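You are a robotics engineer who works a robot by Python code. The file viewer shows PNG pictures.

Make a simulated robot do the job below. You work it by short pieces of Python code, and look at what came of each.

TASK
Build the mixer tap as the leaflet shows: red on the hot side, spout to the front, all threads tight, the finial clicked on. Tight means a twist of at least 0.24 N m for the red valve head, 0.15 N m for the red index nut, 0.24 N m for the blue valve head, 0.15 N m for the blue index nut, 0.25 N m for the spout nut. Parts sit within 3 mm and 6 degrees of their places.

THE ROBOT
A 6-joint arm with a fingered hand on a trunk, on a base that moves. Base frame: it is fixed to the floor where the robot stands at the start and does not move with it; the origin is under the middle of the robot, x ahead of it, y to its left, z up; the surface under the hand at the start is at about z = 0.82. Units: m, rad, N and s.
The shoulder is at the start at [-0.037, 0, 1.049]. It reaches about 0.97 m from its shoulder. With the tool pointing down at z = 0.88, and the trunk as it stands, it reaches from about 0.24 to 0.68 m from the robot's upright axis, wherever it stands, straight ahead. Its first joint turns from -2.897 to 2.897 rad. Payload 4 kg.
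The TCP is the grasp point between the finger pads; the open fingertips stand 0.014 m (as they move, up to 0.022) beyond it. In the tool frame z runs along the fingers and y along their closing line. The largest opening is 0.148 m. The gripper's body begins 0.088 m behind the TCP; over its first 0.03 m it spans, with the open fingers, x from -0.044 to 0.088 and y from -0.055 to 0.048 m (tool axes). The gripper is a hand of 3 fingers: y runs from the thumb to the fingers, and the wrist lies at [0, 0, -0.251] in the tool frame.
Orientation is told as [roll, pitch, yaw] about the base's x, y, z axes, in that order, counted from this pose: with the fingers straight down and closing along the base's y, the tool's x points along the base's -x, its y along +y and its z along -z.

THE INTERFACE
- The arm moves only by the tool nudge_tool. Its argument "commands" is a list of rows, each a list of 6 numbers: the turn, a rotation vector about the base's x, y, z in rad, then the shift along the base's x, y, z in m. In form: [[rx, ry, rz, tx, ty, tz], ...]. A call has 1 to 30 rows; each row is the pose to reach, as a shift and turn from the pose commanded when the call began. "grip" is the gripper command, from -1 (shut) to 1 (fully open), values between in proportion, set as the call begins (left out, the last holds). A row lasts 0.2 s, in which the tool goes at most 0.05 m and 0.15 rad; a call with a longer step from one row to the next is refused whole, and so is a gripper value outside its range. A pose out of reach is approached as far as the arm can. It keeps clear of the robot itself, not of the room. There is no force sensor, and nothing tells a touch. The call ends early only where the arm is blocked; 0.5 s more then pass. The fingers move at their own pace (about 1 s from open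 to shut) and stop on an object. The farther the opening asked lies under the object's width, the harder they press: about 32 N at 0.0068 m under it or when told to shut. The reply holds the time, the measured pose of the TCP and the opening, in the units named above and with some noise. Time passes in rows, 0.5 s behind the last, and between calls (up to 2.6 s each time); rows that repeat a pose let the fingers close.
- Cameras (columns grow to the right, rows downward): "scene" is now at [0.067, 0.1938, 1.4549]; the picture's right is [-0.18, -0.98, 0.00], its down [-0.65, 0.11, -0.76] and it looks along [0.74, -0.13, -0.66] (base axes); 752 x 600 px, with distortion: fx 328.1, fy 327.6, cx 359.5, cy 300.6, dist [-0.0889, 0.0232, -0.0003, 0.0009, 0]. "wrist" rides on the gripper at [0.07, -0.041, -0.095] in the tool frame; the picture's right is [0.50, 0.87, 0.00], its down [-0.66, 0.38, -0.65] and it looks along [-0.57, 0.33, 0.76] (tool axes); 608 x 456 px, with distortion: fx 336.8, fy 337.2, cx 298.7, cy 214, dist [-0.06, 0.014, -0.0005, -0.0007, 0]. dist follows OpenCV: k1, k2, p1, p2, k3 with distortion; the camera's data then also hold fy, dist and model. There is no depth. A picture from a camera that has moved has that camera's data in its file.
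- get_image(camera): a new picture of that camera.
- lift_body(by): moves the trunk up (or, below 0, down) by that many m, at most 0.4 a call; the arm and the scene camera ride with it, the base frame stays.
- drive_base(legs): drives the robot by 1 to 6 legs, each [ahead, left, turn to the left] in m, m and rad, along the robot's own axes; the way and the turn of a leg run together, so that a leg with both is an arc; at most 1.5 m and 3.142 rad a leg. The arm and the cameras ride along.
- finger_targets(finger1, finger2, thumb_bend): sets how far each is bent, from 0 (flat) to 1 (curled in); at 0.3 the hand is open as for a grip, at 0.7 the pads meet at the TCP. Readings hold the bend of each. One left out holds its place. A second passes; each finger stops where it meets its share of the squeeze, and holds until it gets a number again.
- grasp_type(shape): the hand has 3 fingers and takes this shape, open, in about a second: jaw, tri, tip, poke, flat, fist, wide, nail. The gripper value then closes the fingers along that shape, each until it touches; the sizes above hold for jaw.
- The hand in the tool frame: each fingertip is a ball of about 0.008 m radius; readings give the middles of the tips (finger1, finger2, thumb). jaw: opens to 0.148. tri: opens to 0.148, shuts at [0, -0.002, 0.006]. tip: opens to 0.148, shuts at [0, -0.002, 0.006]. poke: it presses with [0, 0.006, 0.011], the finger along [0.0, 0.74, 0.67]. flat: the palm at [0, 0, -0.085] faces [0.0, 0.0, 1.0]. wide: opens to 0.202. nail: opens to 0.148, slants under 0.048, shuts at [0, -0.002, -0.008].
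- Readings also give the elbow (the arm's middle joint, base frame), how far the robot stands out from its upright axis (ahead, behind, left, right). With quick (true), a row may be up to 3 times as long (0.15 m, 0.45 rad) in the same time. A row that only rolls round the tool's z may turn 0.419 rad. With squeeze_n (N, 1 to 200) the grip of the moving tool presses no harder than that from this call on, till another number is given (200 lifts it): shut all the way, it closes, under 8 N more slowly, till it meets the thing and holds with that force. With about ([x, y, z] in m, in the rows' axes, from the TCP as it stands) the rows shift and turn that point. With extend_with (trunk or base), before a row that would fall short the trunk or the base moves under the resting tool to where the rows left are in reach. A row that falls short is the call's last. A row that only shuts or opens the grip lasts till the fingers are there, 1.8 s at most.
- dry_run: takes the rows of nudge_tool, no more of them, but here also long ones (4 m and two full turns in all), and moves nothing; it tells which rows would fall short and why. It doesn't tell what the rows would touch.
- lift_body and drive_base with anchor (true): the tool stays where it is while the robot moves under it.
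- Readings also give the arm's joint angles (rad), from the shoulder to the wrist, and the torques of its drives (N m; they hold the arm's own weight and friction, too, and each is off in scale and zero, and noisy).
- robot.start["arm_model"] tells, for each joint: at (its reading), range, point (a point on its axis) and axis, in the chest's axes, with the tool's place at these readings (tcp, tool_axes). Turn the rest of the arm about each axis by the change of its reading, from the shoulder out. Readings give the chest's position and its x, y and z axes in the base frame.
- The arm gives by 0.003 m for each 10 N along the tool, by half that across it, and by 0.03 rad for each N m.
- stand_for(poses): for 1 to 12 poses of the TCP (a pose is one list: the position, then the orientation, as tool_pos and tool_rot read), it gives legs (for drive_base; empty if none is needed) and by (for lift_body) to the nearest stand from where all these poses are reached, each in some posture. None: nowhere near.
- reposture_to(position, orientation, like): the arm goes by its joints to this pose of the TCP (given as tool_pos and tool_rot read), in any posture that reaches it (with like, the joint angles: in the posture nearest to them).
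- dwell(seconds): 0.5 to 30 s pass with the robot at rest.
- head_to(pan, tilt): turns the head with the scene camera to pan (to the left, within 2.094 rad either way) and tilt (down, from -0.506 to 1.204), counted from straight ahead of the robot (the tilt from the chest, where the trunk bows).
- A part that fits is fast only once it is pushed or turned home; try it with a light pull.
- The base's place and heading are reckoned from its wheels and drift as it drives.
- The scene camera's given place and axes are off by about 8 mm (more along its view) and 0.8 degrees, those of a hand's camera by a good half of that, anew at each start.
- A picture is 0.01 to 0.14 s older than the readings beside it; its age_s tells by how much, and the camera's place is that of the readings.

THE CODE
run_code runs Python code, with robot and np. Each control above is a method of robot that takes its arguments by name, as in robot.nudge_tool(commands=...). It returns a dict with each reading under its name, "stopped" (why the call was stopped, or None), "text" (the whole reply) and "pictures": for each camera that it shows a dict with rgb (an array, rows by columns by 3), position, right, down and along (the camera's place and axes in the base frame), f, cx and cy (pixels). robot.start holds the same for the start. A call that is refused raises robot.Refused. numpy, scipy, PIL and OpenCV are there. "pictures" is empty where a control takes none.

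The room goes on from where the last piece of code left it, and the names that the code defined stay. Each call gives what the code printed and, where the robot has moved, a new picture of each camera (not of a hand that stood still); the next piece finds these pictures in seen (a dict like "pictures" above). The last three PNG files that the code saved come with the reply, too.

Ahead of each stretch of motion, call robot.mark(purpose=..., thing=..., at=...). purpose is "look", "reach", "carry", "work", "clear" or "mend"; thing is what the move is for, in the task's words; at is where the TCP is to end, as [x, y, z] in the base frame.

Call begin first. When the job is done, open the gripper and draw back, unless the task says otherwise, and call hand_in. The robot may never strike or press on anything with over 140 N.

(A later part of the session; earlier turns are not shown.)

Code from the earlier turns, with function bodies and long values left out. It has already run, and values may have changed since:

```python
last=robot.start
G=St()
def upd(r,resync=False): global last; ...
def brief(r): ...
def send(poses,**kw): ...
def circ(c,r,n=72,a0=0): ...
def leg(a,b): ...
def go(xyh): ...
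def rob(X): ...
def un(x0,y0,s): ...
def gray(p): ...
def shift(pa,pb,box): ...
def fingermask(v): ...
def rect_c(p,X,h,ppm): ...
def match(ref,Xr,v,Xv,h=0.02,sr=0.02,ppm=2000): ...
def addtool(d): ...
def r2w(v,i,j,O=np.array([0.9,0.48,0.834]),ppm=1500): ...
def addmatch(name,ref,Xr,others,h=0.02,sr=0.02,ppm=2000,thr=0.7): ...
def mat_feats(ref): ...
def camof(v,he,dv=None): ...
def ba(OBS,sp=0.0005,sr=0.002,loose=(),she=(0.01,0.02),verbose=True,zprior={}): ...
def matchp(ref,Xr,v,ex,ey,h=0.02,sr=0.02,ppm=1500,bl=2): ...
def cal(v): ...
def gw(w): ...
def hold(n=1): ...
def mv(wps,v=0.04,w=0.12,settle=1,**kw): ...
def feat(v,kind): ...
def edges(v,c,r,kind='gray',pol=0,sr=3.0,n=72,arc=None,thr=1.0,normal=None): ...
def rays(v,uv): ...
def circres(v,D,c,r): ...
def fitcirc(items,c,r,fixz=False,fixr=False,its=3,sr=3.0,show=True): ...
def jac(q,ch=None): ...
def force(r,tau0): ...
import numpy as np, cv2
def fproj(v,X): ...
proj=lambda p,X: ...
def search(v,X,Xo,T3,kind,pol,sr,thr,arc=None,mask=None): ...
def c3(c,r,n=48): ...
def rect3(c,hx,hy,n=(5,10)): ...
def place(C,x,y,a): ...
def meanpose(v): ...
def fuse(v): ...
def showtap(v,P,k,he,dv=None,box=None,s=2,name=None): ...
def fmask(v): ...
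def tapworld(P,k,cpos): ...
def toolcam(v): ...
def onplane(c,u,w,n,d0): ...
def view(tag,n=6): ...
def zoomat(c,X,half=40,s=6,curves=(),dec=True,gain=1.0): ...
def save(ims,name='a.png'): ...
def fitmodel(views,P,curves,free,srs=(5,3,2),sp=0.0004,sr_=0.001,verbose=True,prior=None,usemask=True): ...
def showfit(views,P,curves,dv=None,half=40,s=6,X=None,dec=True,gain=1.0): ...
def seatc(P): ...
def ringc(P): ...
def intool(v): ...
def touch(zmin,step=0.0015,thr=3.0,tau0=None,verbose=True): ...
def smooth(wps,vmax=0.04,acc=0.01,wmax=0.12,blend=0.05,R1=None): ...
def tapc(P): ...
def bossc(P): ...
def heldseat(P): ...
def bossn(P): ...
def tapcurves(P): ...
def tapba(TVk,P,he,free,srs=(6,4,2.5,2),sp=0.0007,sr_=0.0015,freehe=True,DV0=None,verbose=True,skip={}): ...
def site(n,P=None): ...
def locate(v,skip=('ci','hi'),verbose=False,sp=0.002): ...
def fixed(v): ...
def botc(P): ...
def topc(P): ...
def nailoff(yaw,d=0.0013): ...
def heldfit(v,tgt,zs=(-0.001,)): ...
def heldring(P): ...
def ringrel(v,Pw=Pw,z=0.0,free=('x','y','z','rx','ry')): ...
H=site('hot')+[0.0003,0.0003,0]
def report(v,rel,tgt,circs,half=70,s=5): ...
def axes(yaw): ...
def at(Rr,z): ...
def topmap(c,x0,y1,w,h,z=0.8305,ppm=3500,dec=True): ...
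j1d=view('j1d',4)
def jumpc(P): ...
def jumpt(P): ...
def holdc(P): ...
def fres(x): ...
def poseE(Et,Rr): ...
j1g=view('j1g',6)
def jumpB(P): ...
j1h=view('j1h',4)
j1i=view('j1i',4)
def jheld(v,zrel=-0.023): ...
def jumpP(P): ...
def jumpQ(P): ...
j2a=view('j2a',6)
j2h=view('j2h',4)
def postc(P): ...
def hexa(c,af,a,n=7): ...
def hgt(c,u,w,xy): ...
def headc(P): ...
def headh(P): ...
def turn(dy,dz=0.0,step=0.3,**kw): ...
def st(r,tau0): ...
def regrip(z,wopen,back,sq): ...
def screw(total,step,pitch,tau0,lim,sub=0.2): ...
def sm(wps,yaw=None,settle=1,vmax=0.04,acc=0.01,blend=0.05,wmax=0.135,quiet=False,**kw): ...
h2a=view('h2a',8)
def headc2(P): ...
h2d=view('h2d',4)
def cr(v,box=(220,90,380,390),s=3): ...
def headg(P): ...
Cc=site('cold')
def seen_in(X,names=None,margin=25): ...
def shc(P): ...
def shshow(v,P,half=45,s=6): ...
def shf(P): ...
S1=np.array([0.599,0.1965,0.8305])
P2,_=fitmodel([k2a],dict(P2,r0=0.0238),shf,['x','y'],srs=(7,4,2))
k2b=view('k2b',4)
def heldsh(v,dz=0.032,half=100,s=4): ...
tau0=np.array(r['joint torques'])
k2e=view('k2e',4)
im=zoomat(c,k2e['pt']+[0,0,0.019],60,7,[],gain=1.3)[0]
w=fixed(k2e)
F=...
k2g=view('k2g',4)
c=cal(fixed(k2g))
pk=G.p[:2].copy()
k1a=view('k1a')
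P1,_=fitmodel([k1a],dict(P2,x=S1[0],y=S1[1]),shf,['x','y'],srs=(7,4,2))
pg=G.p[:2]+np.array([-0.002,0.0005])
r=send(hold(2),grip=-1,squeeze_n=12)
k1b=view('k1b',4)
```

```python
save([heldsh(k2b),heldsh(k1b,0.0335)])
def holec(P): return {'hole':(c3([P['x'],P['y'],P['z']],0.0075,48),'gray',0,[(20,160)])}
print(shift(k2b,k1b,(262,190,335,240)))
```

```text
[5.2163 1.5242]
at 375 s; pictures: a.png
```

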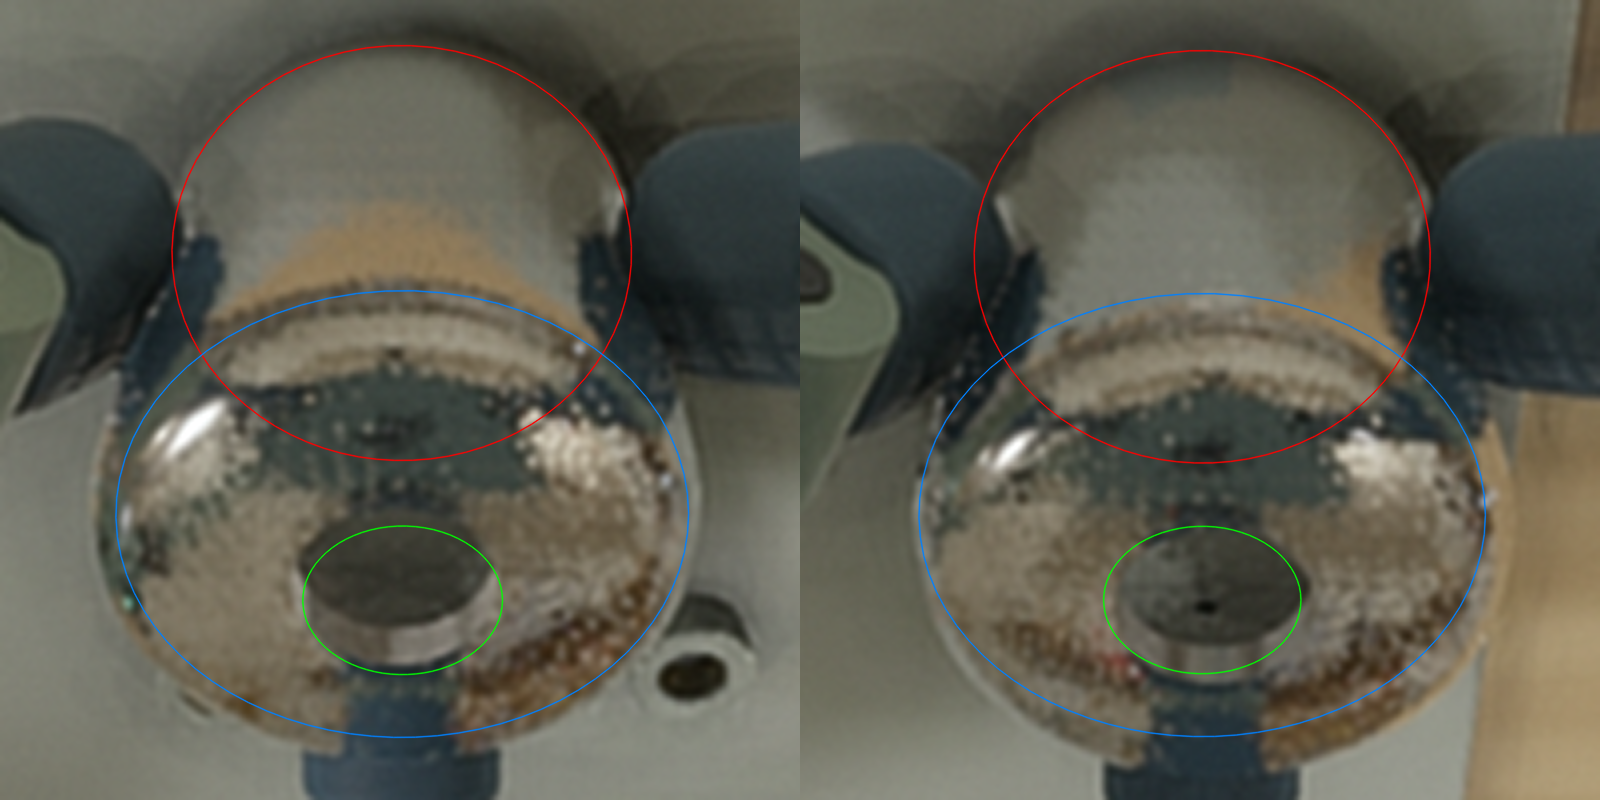

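```python
H=site('hot');HC=np.array([1.0732,0.2565])
robot.mark(purpose='carry',thing='shroud for the hot side',at=[float(HC[0]),float(HC[1]),0.93])
r=sm([[pg[0],pg[1],0.90],[pg[0]+0.015,pg[1]+0.002,0.96],[0.74,0.215,1.027],[HC[0]-0.03,HC[1]-0.004,1.027],[HC[0],HC[1],1.024],[HC[0],HC[1],0.975]],vmax=0.04,acc=0.008,blend=0.015)
k1d=view('k1d');print(locate(k1d),k1d['pt'],G.p,H)
w=fixed(k1d);im=zoomat(cal(w),H+[0,0,0.035],130,3,[circ(np.r_[H[:2],0.896],0.024),circ(np.r_[H[:2],0.938],0.0122),circ(np.r_[H[:2],0.9777],0.0028),circ(w['pt']-[0,0,0.0335],0.0238),circ(w['pt']+[0,0,0.0175],0.0075)],gain=1.3)[0];save([im])
```

```text
22 p [1.0761 0.2569 0.9741] rpy [ 0.001 -0.002 -0.409] w 0.0406 q [0.42 1.03 0.   0.82 0.03 1.22 0.1 ] stop None t 380.1
[1.0788 0.2559 0.9751] [1.0767 0.2566 0.9742] [1.0732 0.2565 0.975 ] [1.0749 0.2579 0.9048]
at 380 s; pictures: scene, wrist, a.png
```

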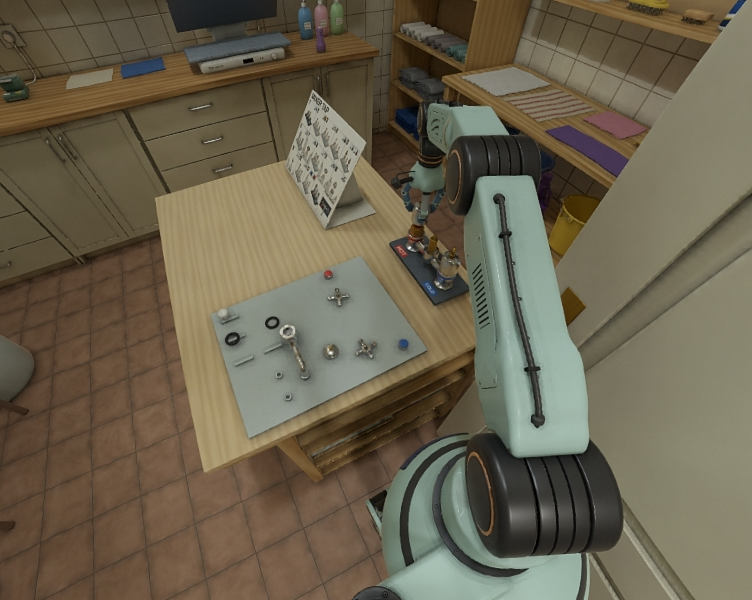

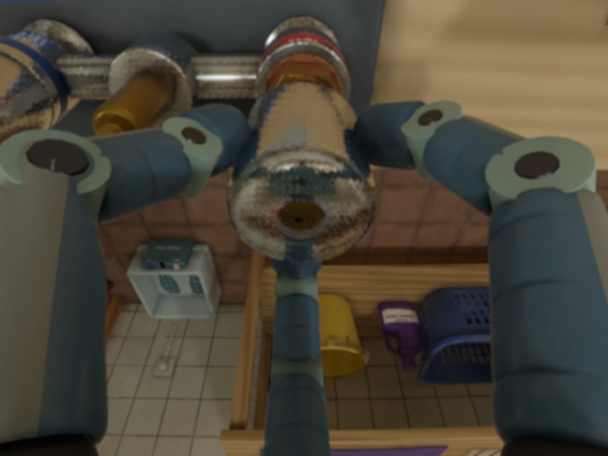

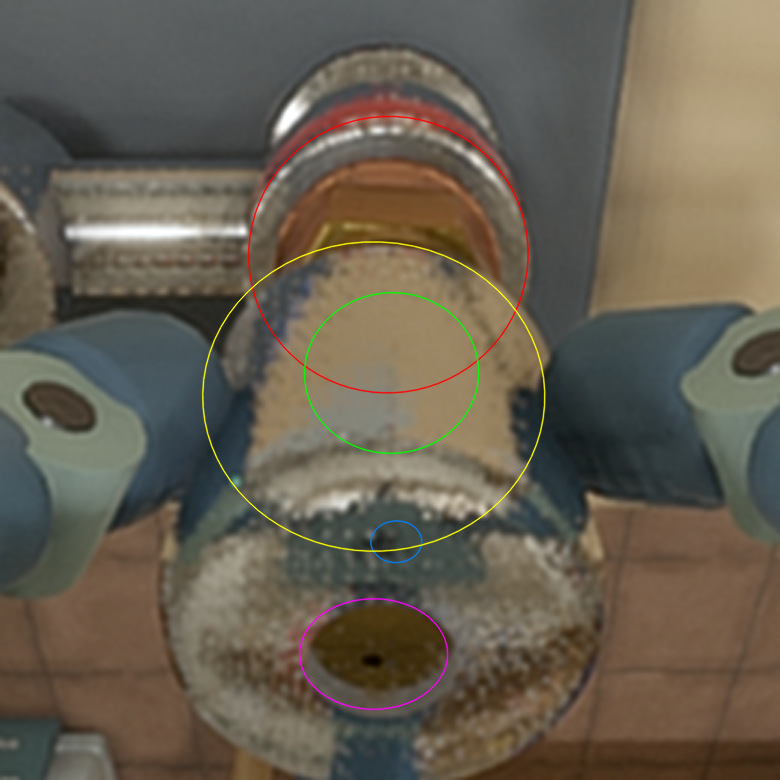

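```python
pk=HC+np.array([-0.0016,0.0005])
r=sm([[pk[0],pk[1],0.968],[pk[0],pk[1],0.9425]],vmax=0.01,acc=0.005,blend=0.003,settle=0);tau0=np.array(r['joint torques'])
k1e=view('k1e',6);print(k1e['pt'],locate(k1e))
save([zoomat(cal(v),v['pt']+[0,0,0.019],60,7,[circ(np.r_[T[:2],0.9777],0.0028),circ(np.r_[T[:2],0.9645],0.0045),circ(np.r_[T[:2],0.959],0.0075)],gain=1.3)[0] for v,T in[(k2e,Cc),(k1e,H)]])
```

```text
6 p [1.0731 0.2565 0.9434] rpy [ 0.001 -0.002 -0.409] w 0.0406 q [0.42 1.07 0.   0.84 0.03 1.17 0.1 ] stop None t 381.8
[1.0742 0.2568 0.9423] [1.0746 0.2565 0.9422]
at 382 s; pictures: scene, wrist, a.png
```

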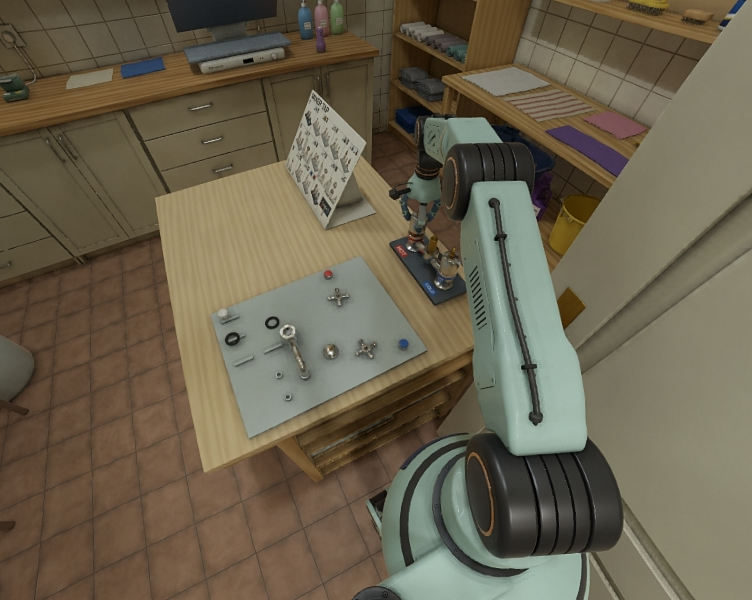

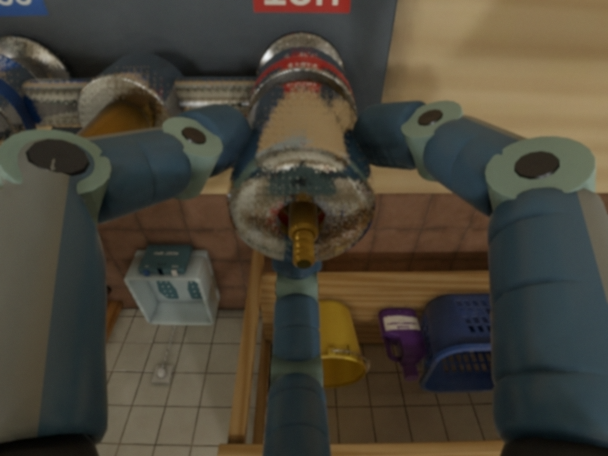

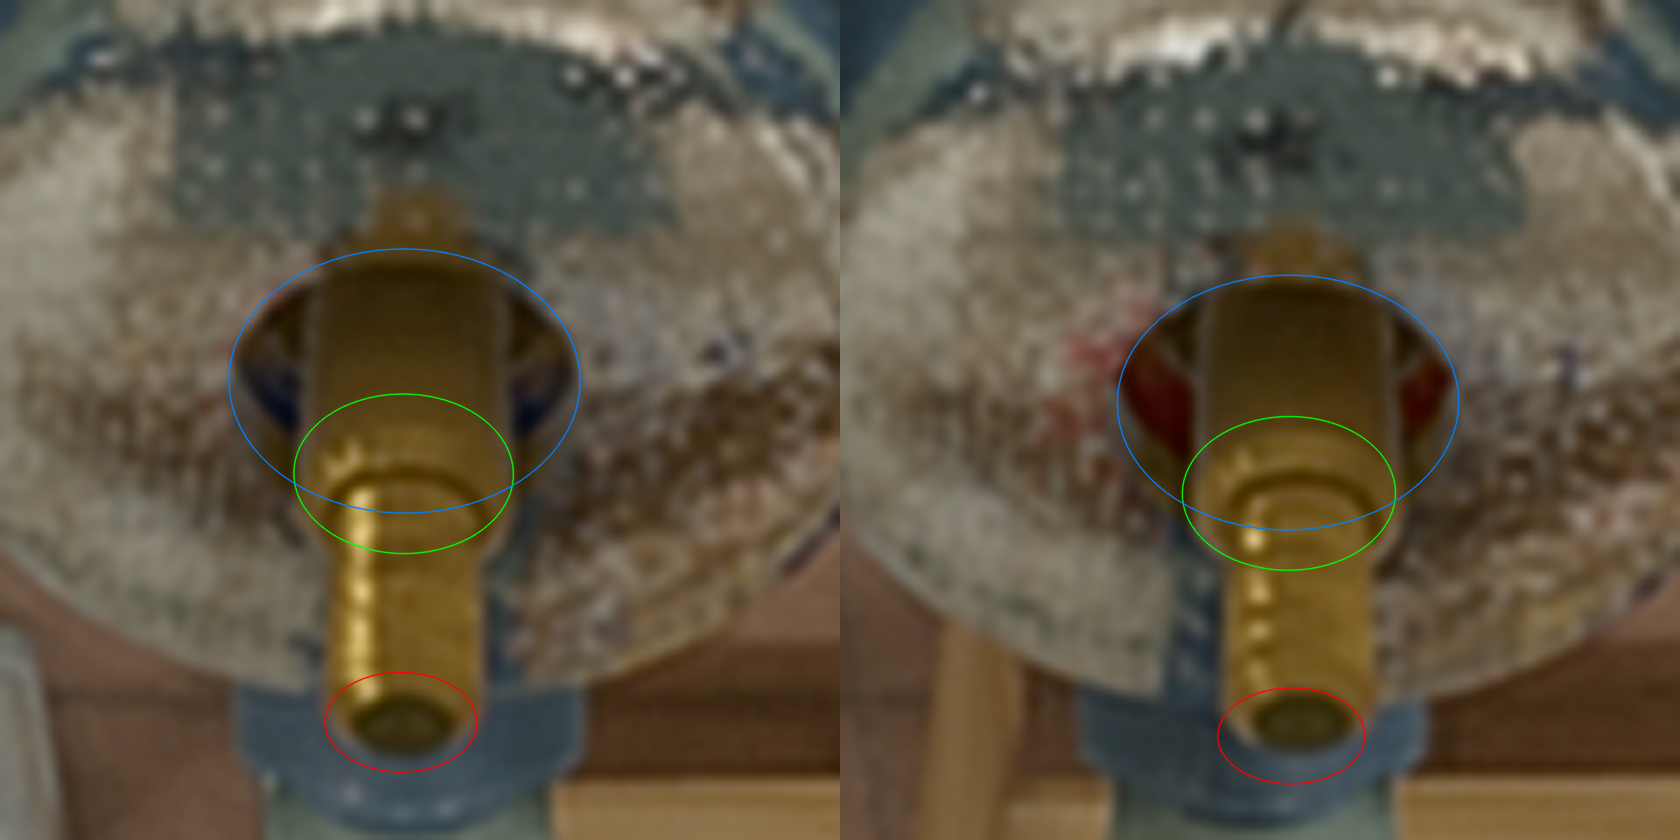

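```python
pk=pk+np.array([-0.0005,0.0002])
r=sm([[pk[0],pk[1],0.935]],vmax=0.004,acc=0.003,settle=0);print(force(r,tau0))
ok,F=touch(0.925,step=0.002,thr=2.8,tau0=tau0);print(ok,F)
k1f=view('k1f',4);print(k1f['pt'],locate(k1f))
c=cal(k1f);save([zoomat(c,k1f['pt']+[0,0,0.0],130,3,[],gain=1.3)[0],zoomat(c,np.r_[H[:2]-axes(G.yaw)[1][:2]*0.018,0.897],65,6,[],gain=1.3)[0]])
```

```text
4 p [1.072  0.2576 0.9363] rpy [ 0.001 -0.002 -0.409] w 0.0409 q [0.42 1.08 0.   0.84 0.03 1.16 0.1 ] stop None t 382.9
[-2.64    0.0668 -0.8185]
 z 0.933 [1.0732, 0.2564, 0.9338] [-1.1  0.2 -0.8] 0.0409
 z 0.931 [1.0732, 0.2566, 0.9316] [-0.6  0.1 -0.6] 0.0409
 z 0.929 [1.0734, 0.2566, 0.929] [-0.9 -0.6 -0.9] 0.0409
 z 0.927 [1.0736, 0.2561, 0.9279] [-1.1 -0.8 -2.8] 0.0409
 z 0.925 [1.0734, 0.2558, 0.9275] [-2.2 -0.8 -6.9] 0.0412
True [-2.1615 -0.8241 -6.8567]
[1.0739 0.2563 0.9278] [1.0733 0.2563 0.9281]
at 385 s; pictures: scene, wrist, a.png
```

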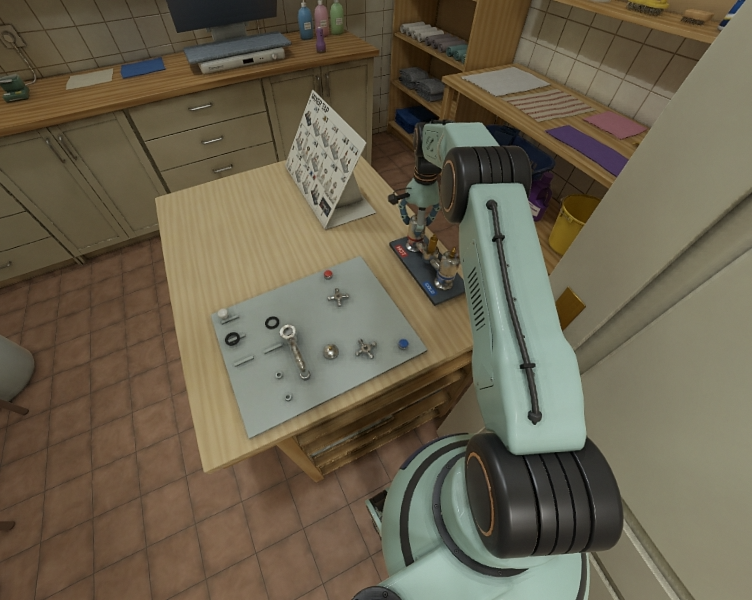

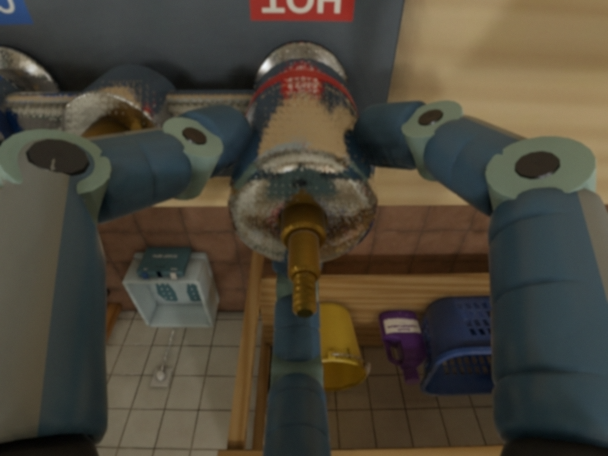

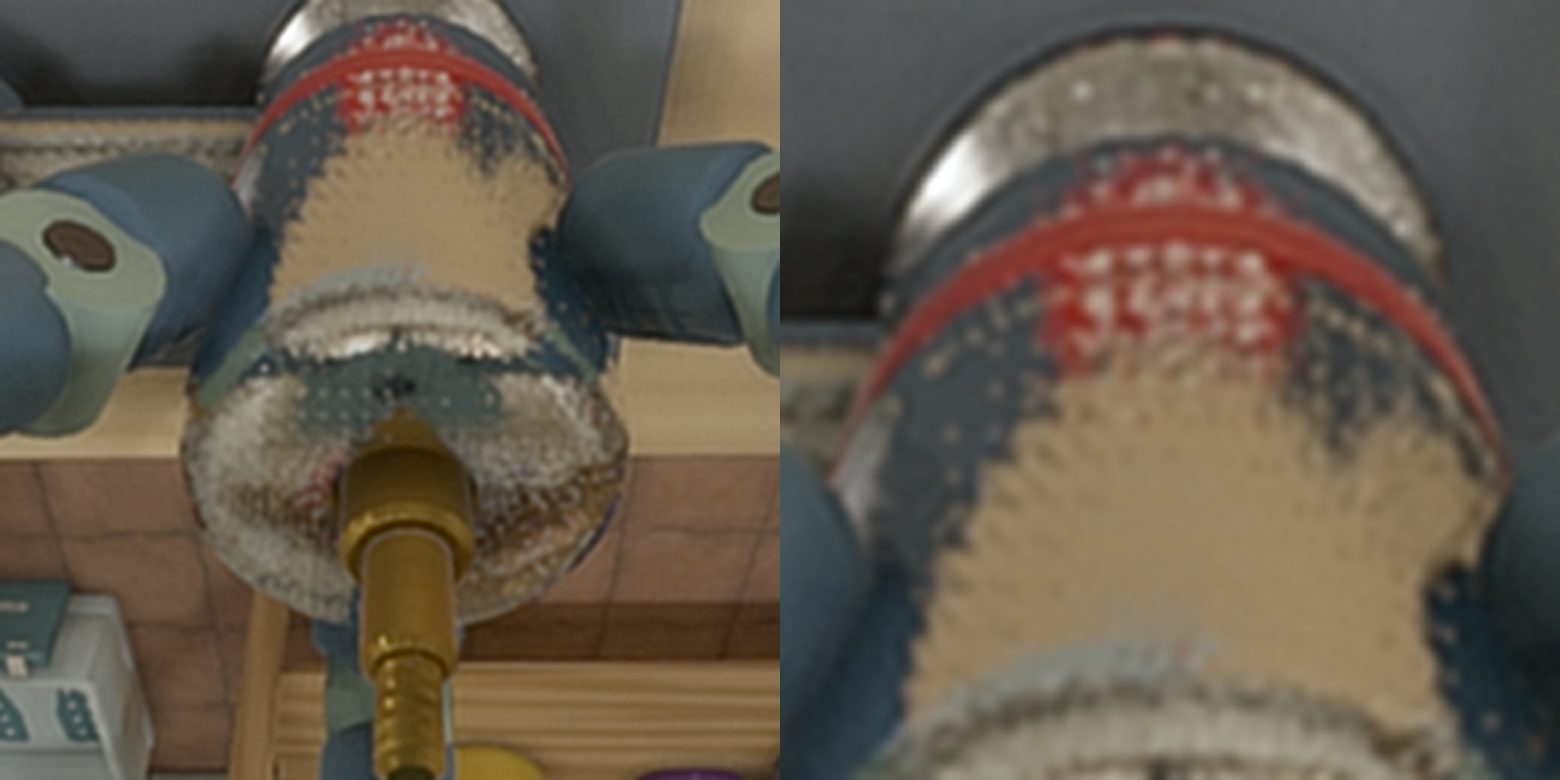

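```python
R1=np.array([0.610,0.129,0.8305]);R2=np.array([0.503,0.11,0.8355])
print([(a,b) for a,b,c_ in seen_in(R1)][:16]);print([(a,b) for a,b,c_ in seen_in(R2)][:16])
PB=dict(x=0.610,y=0.129,z=0.8305,h=0.003,ro=0.0195,ri=0.011,kind='gray',pol=1)
vs=[globals()[b] for a,b,c_ in seen_in(R1,margin=45)][:6]
PB,dv=fitmodel(vs,PB,ringc,['x','y','h','ro','ri'],srs=(8,4,2))
save(showfit(vs,PB,ringc,dv,half=60,s=3)[:5])
```

```text
[(0.203, 'h2b'), (0.221, 'j1b'), (0.221, 'j1c'), (0.224, 'j1f'), (0.228, 'j1h'), (0.229, 'j1g'), (0.231, 'j1e'), (0.232, 'j1d'), (0.243, 'j1i'), (0.253, 'j1a'), (0.433, 'v0'), (0.433, 'c0'), (0.439, 'W5'), (0.45, 'h1f'), (0.45, 'h2g'), (0.467, 'W0')]
[(0.178, 'j1h'), (0.179, 'j1g'), (0.182, 'j1d'), (0.192, 'j1i'), (0.206, 'h2d'), (0.206, 'vb'), (0.238, 'h2a'), (0.263, 'j2h'), (0.267, 'j2a'), (0.276, 'j2i'), (0.397, 'W2'), (0.397, 'W0'), (0.426, 'v0'), (0.426, 'c0'), (0.432, 'W5'), (0.463, 'W4')]
   h2b [ 0.3 -0.1 -0.  -0.2 -0.1 -0.3] {'top': (13, 0.06), 'bot': (14, 0.05), 'it': (14, 0.07), 'ib': (15, 0.19)}
   j1b [-0.3  0.4  0.5  0.4  0.   0.3] {'top': (24, 0.12), 'bot': (22, 0.06), 'it': (22, 0.11), 'ib': (24, 0.04)}
   j1c [-0.1 -0.  -0.  -0.2  0.   0.1] {'top': (24, 0.16), 'bot': (22, 0.09), 'it': (22, 0.1), 'ib': (24, 0.07)}
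   j1f [ 0.1 -0.3 -0.5 -0.5  0.  -0.1] {'top': (24, 0.11), 'bot': (22, 0.07), 'it': (22, 0.14), 'ib': (24, 0.1)}
   j1h [ 0.2  0.   0.1 -0.1 -0.  -0.2] {'top': (24, 0.11), 'bot': (22, 0.06), 'it': (22, 0.11), 'ib': (23, 0.09)}
   j1g [-0.1  0.   0.  -0.1  0.   0.1] {'top': (24, 0.13), 'bot': (22, 0.08), 'it': (22, 0.13), 'ib': (23, 0.07)}
x=612.39(0.19) y=126.48(0.35) h=2.70(0.10) ro=18.58(0.07) ri=11.46(0.07)
at 385 s; pictures: a.png
```

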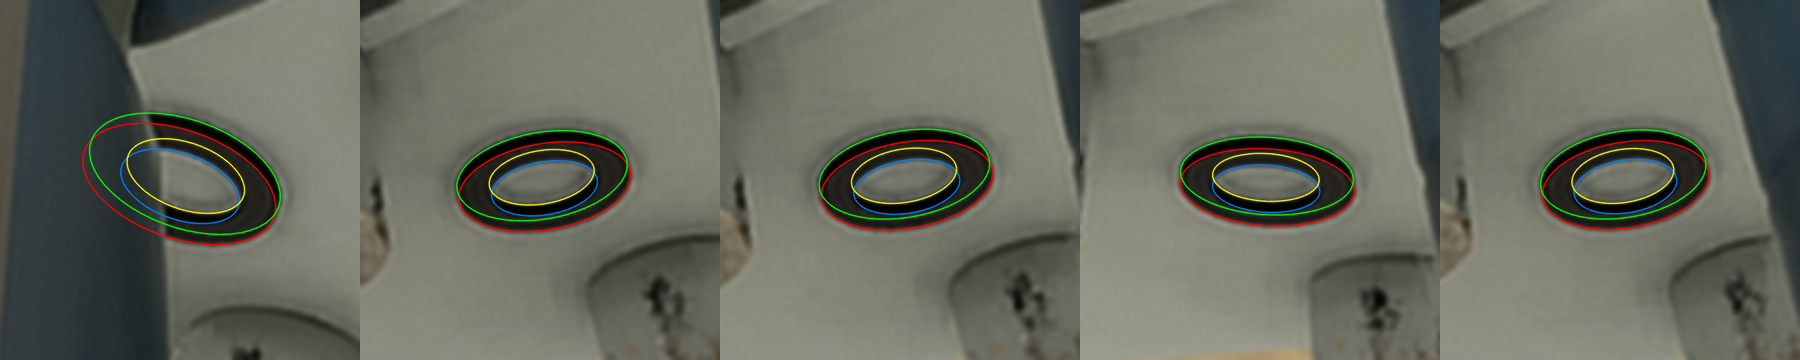

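```python
vs=[j1h,j1g,j1d,j1i,h2d,h2a,j2h,j2a]
save([zoomat(cal(v),R2,60,3,[circ(R2,0.0186)])[0] for v in vs[:1]+vs[3:7]],'b.png')
def tring(P):
    return heldring(P)
PB2=dict(PB,x=0.505,y=0.108,z=0.8355,rx=0,ry=0)
PB2,dv=fitmodel(vs,PB2,heldring,['x','y','z','h','ro','ri','rx','ry'],srs=(9,5,3,2))
save(showfit(vs,PB2,heldring,dv,half=60,s=3)[3:8])
```

```text
j1h [ 0.4  0.1 -0.1  0.  -0.1 -0.4] {'top': (15, 0.05), 'bot': (21, 0.07), 'it': (30, 0.26), 'ib': (28, 0.09)}
   j1g [ 0.1  0.  -0.1 -0.1 -0.1 -0.1] {'top': (6, 0.06), 'bot': (10, 0.1), 'it': (13, 0.19), 'ib': (11, 0.07)}
   j1d [ 0.  -0.1 -0.2 -0.1  0.   0.1] {'top': (14, 0.04), 'bot': (21, 0.1), 'it': (24, 0.48), 'ib': (21, 0.07)}
   j1i [-0.1  0.1  0.2  0.2  0.2 -0. ] {'top': (22, 0.1), 'bot': (27, 0.11), 'it': (31, 0.35), 'ib': (29, 0.16)}
   h2d [-0.1 -0.  -0.1 -0.1 -0.1  0.1] {'top': (22, 0.11), 'bot': (14, 0.28), 'it': (12, 0.23), 'ib': (13, 0.18)}
   h2a [-0.8 -0.3 -0.1 -0.4  0.5  0.5] {'top': (34, 0.12), 'bot': (32, 0.12), 'it': (15, 0.24), 'ib': (32, 0.24)}
   j2h [ 0.5  0.1 -0.1 -0.  -0.1 -0.6] {'top': (26, 0.08), 'bot': (19, 0.37), 'it': (32, 0.11), 'ib': (35, 0.11)}
   j2a [ 0.   0.1  0.4  0.5  0.2 -0. ] {'top': (35, 0.16), 'bot': (29, 0.24), 'it': (33, 0.09), 'ib': (35, 0.15)}
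x=507.84(0.30) y=107.99(0.83) z=836.65(0.58) h=2.70(0.08) ro=18.77(0.10) ri=11.37(0.08) rx=10.48(2.88) ry=4.13(2.86)
at 385 s; pictures: b.png, a.png
```

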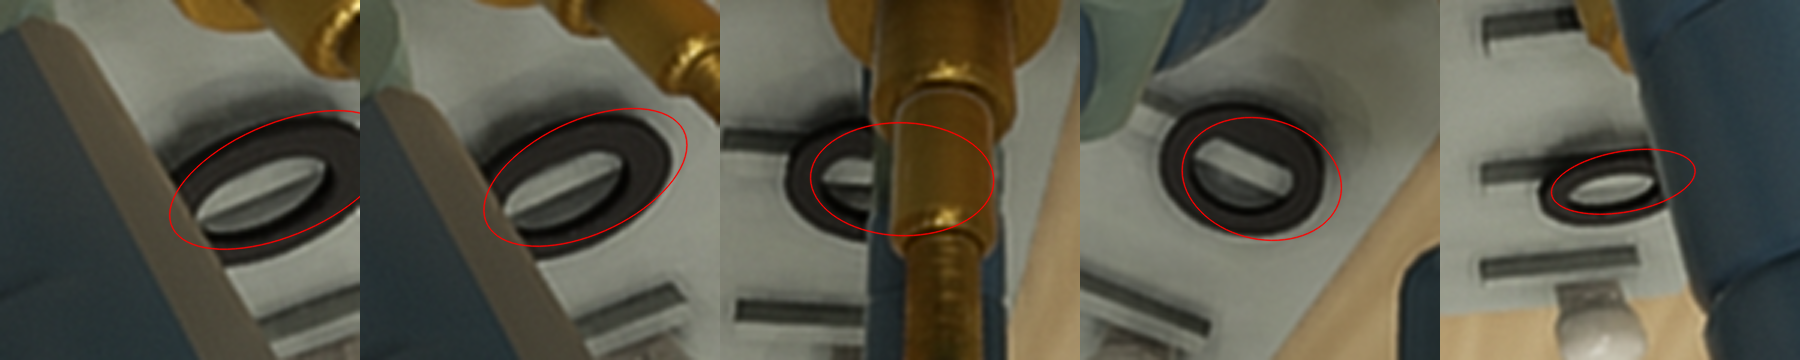

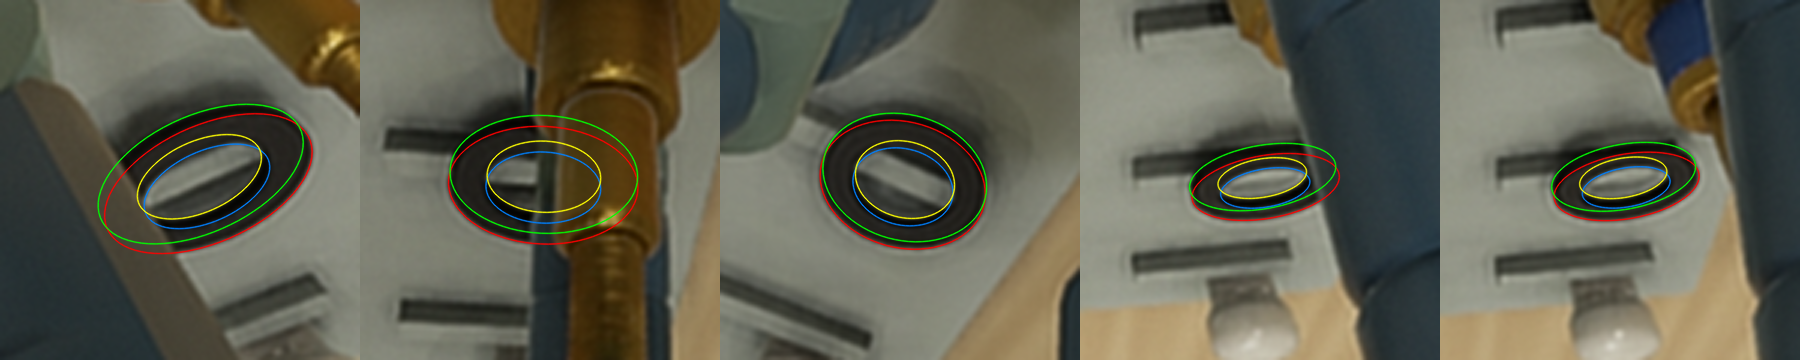

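```python
HC=G.p[:2].copy();R1=np.array([0.6124,0.1265,0.8305]);R2=np.array([0.5078,0.108,0.8365])
robot.mark(purpose='clear',thing='shroud for the hot side',at=[float(HC[0]),float(HC[1]),1.01])
r=send([(G.p+[0.001,0.0005,0.002],G.R)]*2,grip=gw(0.066));print(r['width'])
t1=R1[:2]-nailoff(G.yaw,0.001)[:2]-np.array([0.002,0.0])
robot.mark(purpose='reach',thing='first black ring',at=[float(t1[0]),float(t1[1]),0.829])
r=sm([[G.p[0],G.p[1],1.012],[HC[0]-0.10,HC[1]-0.025,1.012],[t1[0]+0.03,t1[1]+0.008,0.95],[t1[0],t1[1],0.915]],vmax=0.04,acc=0.01,blend=0.02,settle=0)
r=robot.grasp_type(shape='nail');upd(r)
r=sm([[t1[0],t1[1],0.89],[t1[0],t1[1],0.862]],vmax=0.012,acc=0.005,grip=gw(0.046),settle=1)
r1a=view('r1a')
PB1,_=fitmodel([r1a],PB,ringc,['x','y'],srs=(8,4,2));print(r1a['pt'],G.p,r['fingertips'])
save(showfit([r1a],PB1,ringc,half=90,s=4))
```

```text
0.0641
19 p [0.6133 0.128  0.9149] rpy [ 0.001 -0.002 -0.409] w 0.0664 q [-0.34  0.82  0.    1.46 -0.04  0.8   0.89] stop None t 390.6
8 p [0.6136 0.1257 0.8623] rpy [ 0.001 -0.002 -0.409] w 0.0483 q [-0.34  0.91  0.    1.45 -0.04  0.72  0.89] stop None t 393.6
   r1a  {'top': (23, 0.42), 'bot': (21, 0.73), 'it': (21, 0.16), 'ib': (23, 0.07)}
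x=612.87(0.05) y=128.72(0.05)
[0.6137 0.1265 0.8626] [0.6108 0.1274 0.862 ] [[0.0263, 0.0148, -0.0077], [-0.026, 0.0152, -0.0077], [0.0002, -0.0321, -0.0051]]
at 394 s; pictures: scene, wrist, a.png
```

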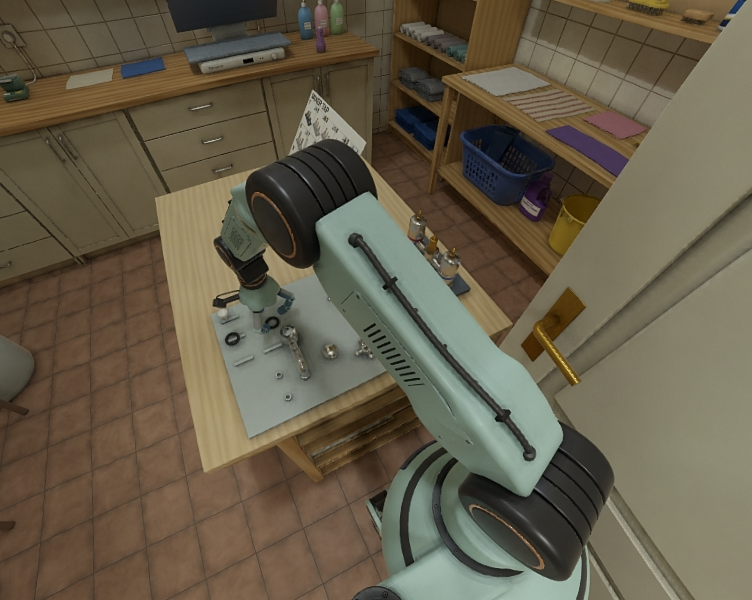

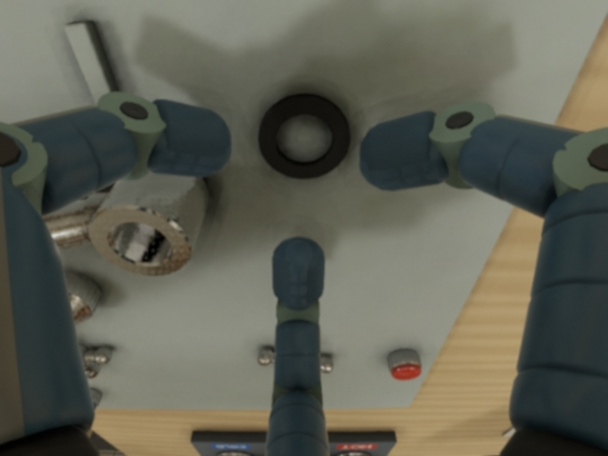

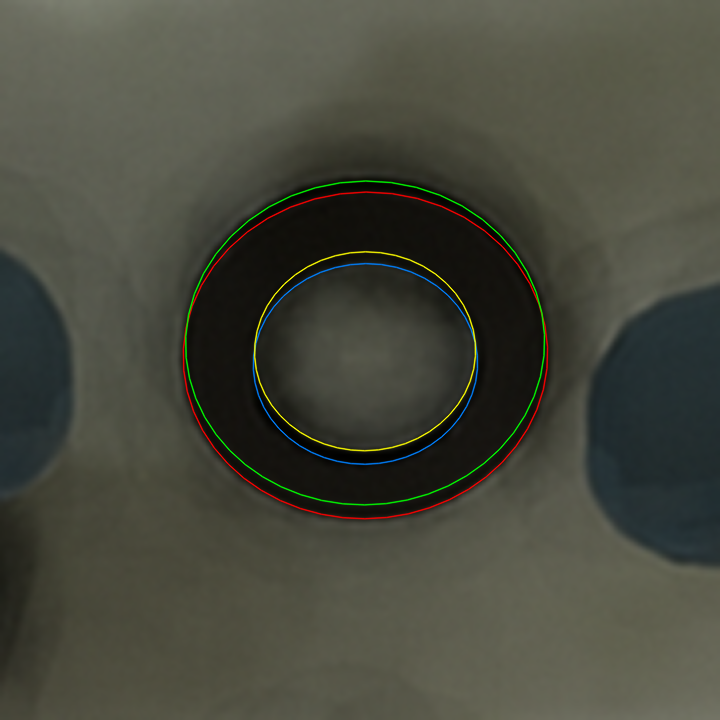

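```python
pg=G.p[:2]+np.array([-0.0004,0.0031])
r=sm([[pg[0],pg[1],0.85],[pg[0],pg[1],0.833]],vmax=0.01,acc=0.004,blend=0.004,grip=gw(0.042),settle=0);tau0=np.array(r['joint torques']);print(r['fingertips'])
ok,F=touch(0.825,step=0.002,thr=2.2,tau0=tau0)
r=send(hold(1),grip=-1,squeeze_n=5);print(brief(r),r['fingertips'])
robot.mark(purpose='carry',thing='first black ring',at=[1.0842,0.1785,0.897])
r=send([(G.p+[0,0,0.008*i],G.R) for i in(1,2,3)]);print(brief(r),r['fingertips'])
r1b=view('r1b',4);X,P_=ringrel(r1b,Pw=PB1,z=0.002);save(showfit([r1b],P_,heldring,half=90,s=4))
```

```text
6 p [0.6124 0.1304 0.8327] rpy [ 0.001 -0.002 -0.409] w 0.0414 q [-0.33  0.98  0.    1.41 -0.04  0.69  0.89] stop None t 395.1
[[0.0249, 0.0133, -0.008], [-0.0241, 0.0146, -0.0084], [0.0003, -0.0295, -0.0083]]
 z 0.831 [0.6128, 0.1304, 0.8319] [-0.  -0.  -0.5] 0.0414
 z 0.829 [0.612, 0.1307, 0.8286] [ 0.5 -0.2 -0.2] 0.0414
 z 0.827 [0.6121, 0.1308, 0.8283] [-0.1  0.1 -4.2] 0.0415
p [0.6122 0.1307 0.8282] rpy [ 0.001 -0.002 -0.409] w 0.0336 q [-0.33  0.99  0.    1.4  -0.04  0.69  0.89] stop None t 397.3 [[0.0207, 0.0127, -0.0079], [-0.0224, 0.0127, -0.0081], [0.0, -0.0239, -0.0076]]
p [0.6132 0.1294 0.8515] rpy [ 0.001 -0.002 -0.409] w 0.0319 q [-0.34  0.94  0.    1.43 -0.04  0.71  0.89] stop None t 398.4 [[0.0186, 0.0112, -0.0084], [-0.0207, 0.0127, -0.0092], [0.0, -0.0239, -0.0076]]
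r1b rel [-0.88 -1.81  1.96] tilt [ 3.5 -0.3] w 0.0319
at 398 s; pictures: scene, wrist, a.png
```

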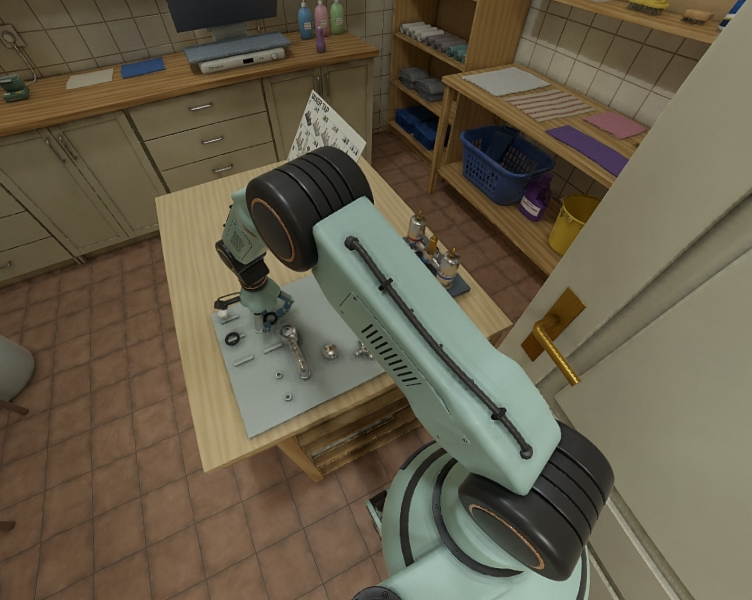

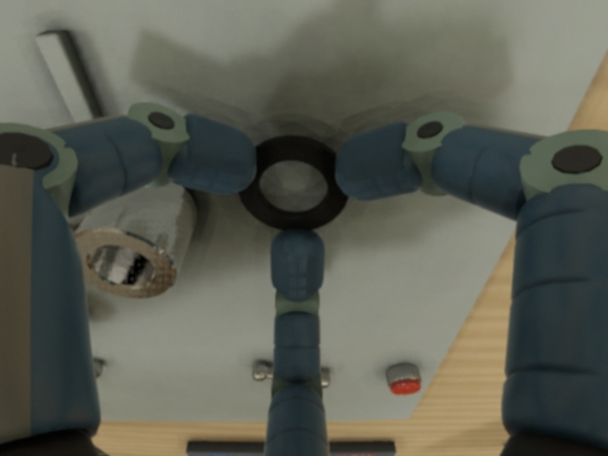

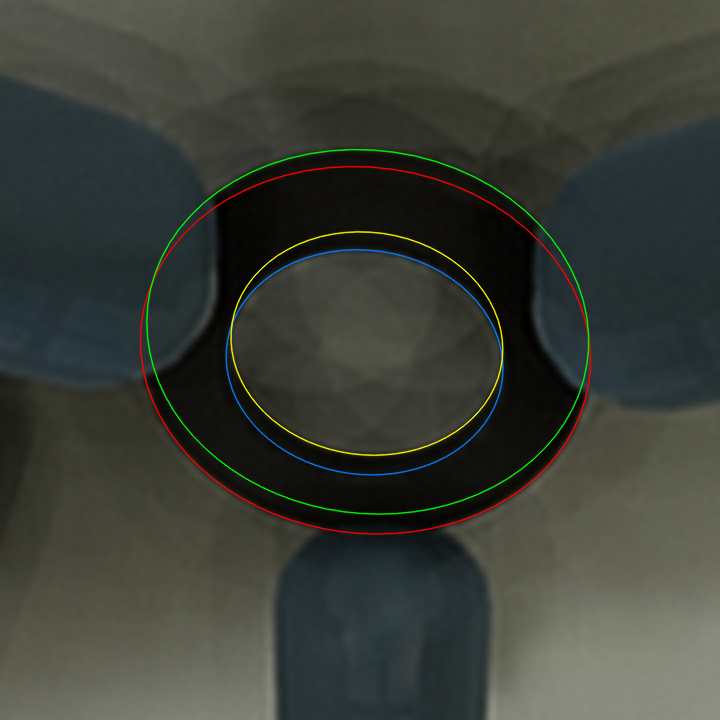

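```python
M=site('mid');relR=X-r1b['pt'];tM=M[:2]-relR[:2]-np.array([0.002,0.0])
r=sm([[pg[0]+0.003,pg[1],0.90],[0.72,0.14,0.975],[tM[0]-0.03,tM[1]-0.003,0.975],[tM[0],tM[1],0.972],[tM[0],tM[1],0.945]],vmax=0.028,acc=0.005,blend=0.014)
r1c=view('r1c');print(locate(r1c),r1c['pt'],G.p);X,P_=ringrel(r1c,Pw=PB1,z=0.002)
PP=dict(x=M[0],y=M[1],zt=0.9525,rt=0.0045,zs=0.9366,rs=0.010,zf=0.896)
PP_,_=fitmodel([r1c],PP,postc,['x','y'],srs=(7,4,2))
print('post - ring',(np.array([PP_['x'],PP_['y']])-X[:2])*1000)
save(showfit([r1c],P_,heldring,half=90,s=4)+showfit([r1c],PP_,postc,half=90,s=4))
```

```text
27 p [1.0851 0.1798 0.9467] rpy [ 0.001 -0.002 -0.409] w 0.0312 q [0.47 0.84 0.   1.3  0.04 0.93 0.04] stop None t 404.0
[1.0851 0.1795 0.946 ] [1.0852 0.18   0.946 ] [1.0831 0.1803 0.945 ]
r1c rel [-0.55 -1.23  1.55] tilt [ 1.  -0.4] w 0.0312
   r1c  {'ft': (18, 0.26)}
x=1084.14(0.09) y=178.61(0.13)
post - ring [-0.5538 -0.1622]
at 404 s; pictures: scene, wrist, a.png
```

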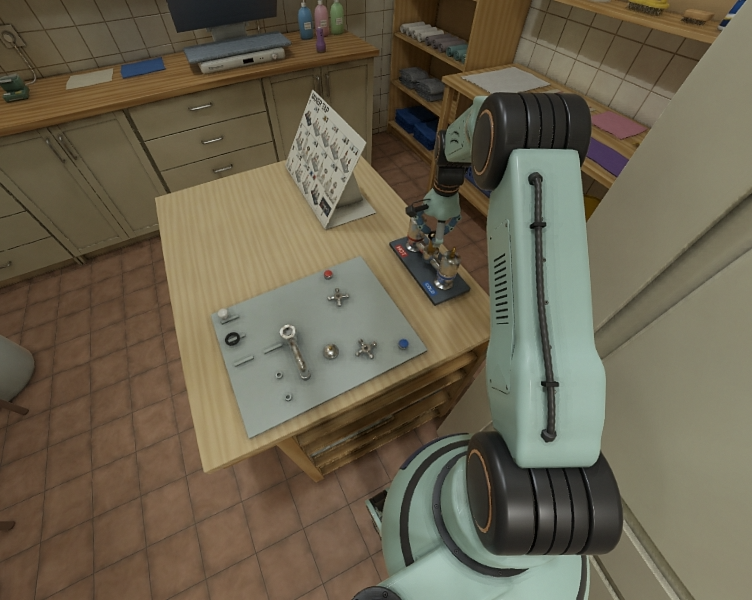

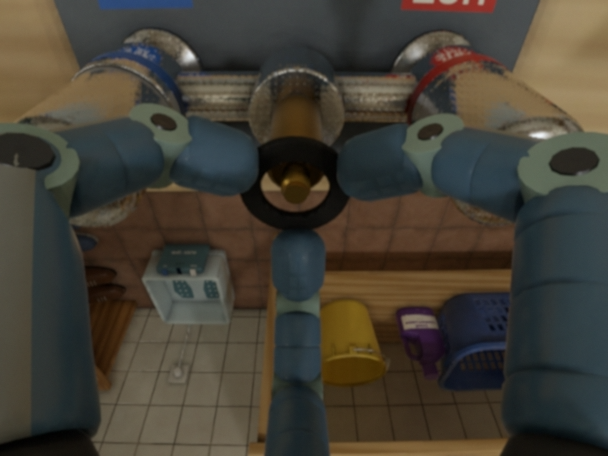

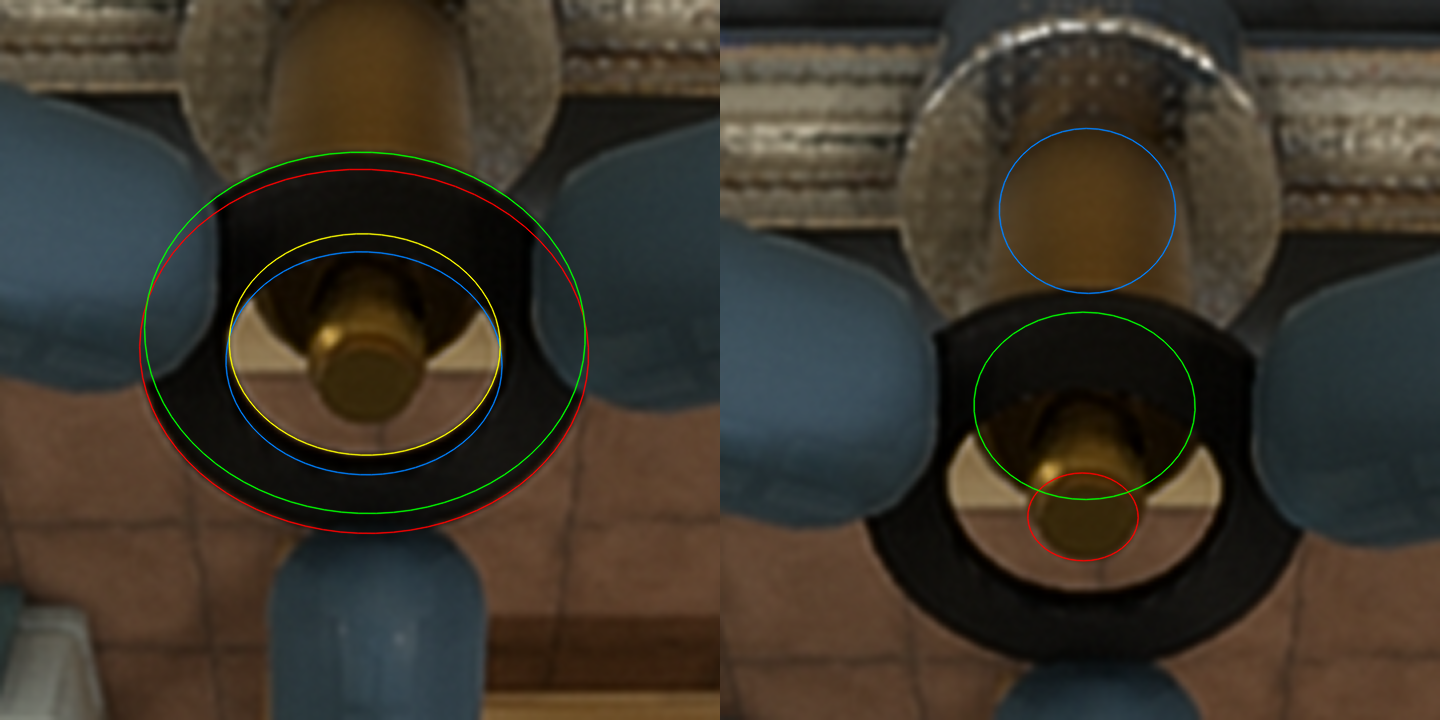

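```python
pm=G.p[:2]+np.array([-0.0005,-0.0001]);tau0=np.array(last['joint torques'])
r=sm([[pm[0],pm[1],0.922]],vmax=0.007,acc=0.004,settle=0);F=force(r,tau0);print(F);tau0=np.array(r['joint torques'])
if np.linalg.norm(F)<3:
    r=sm([[pm[0],pm[1],0.901]],vmax=0.007,acc=0.004,settle=0);F=force(r,tau0);print(F)
    if np.linalg.norm(F)<3: ok,F=touch(0.891,step=0.002,thr=2.0,tau0=tau0)
r1d=view('r1d',4);X,P_=ringrel(r1d,Pw=PB1,z=0.002);print(X)
save(showfit([r1d],P_,heldring,half=90,s=4))
```

```text
6 p [1.0845 0.1806 0.923 ] rpy [ 0.001 -0.002 -0.409] w 0.0317 q [0.47 0.88 0.   1.3  0.04 0.9  0.04] stop None t 405.7
[0.5072 0.1242 0.8356]
5 p [1.0842 0.1794 0.9007] rpy [ 0.001 -0.002 -0.409] w 0.0317 q [0.47 0.92 0.   1.3  0.04 0.86 0.04] stop None t 407.2
[ 2.1708 -1.2872 -1.8651]
r1d rel [-1.39 -1.69  1.89] tilt [0.8 1.3] w 0.0317
[1.0834 0.1775 0.9029]
at 407 s; pictures: scene, wrist, a.png
```

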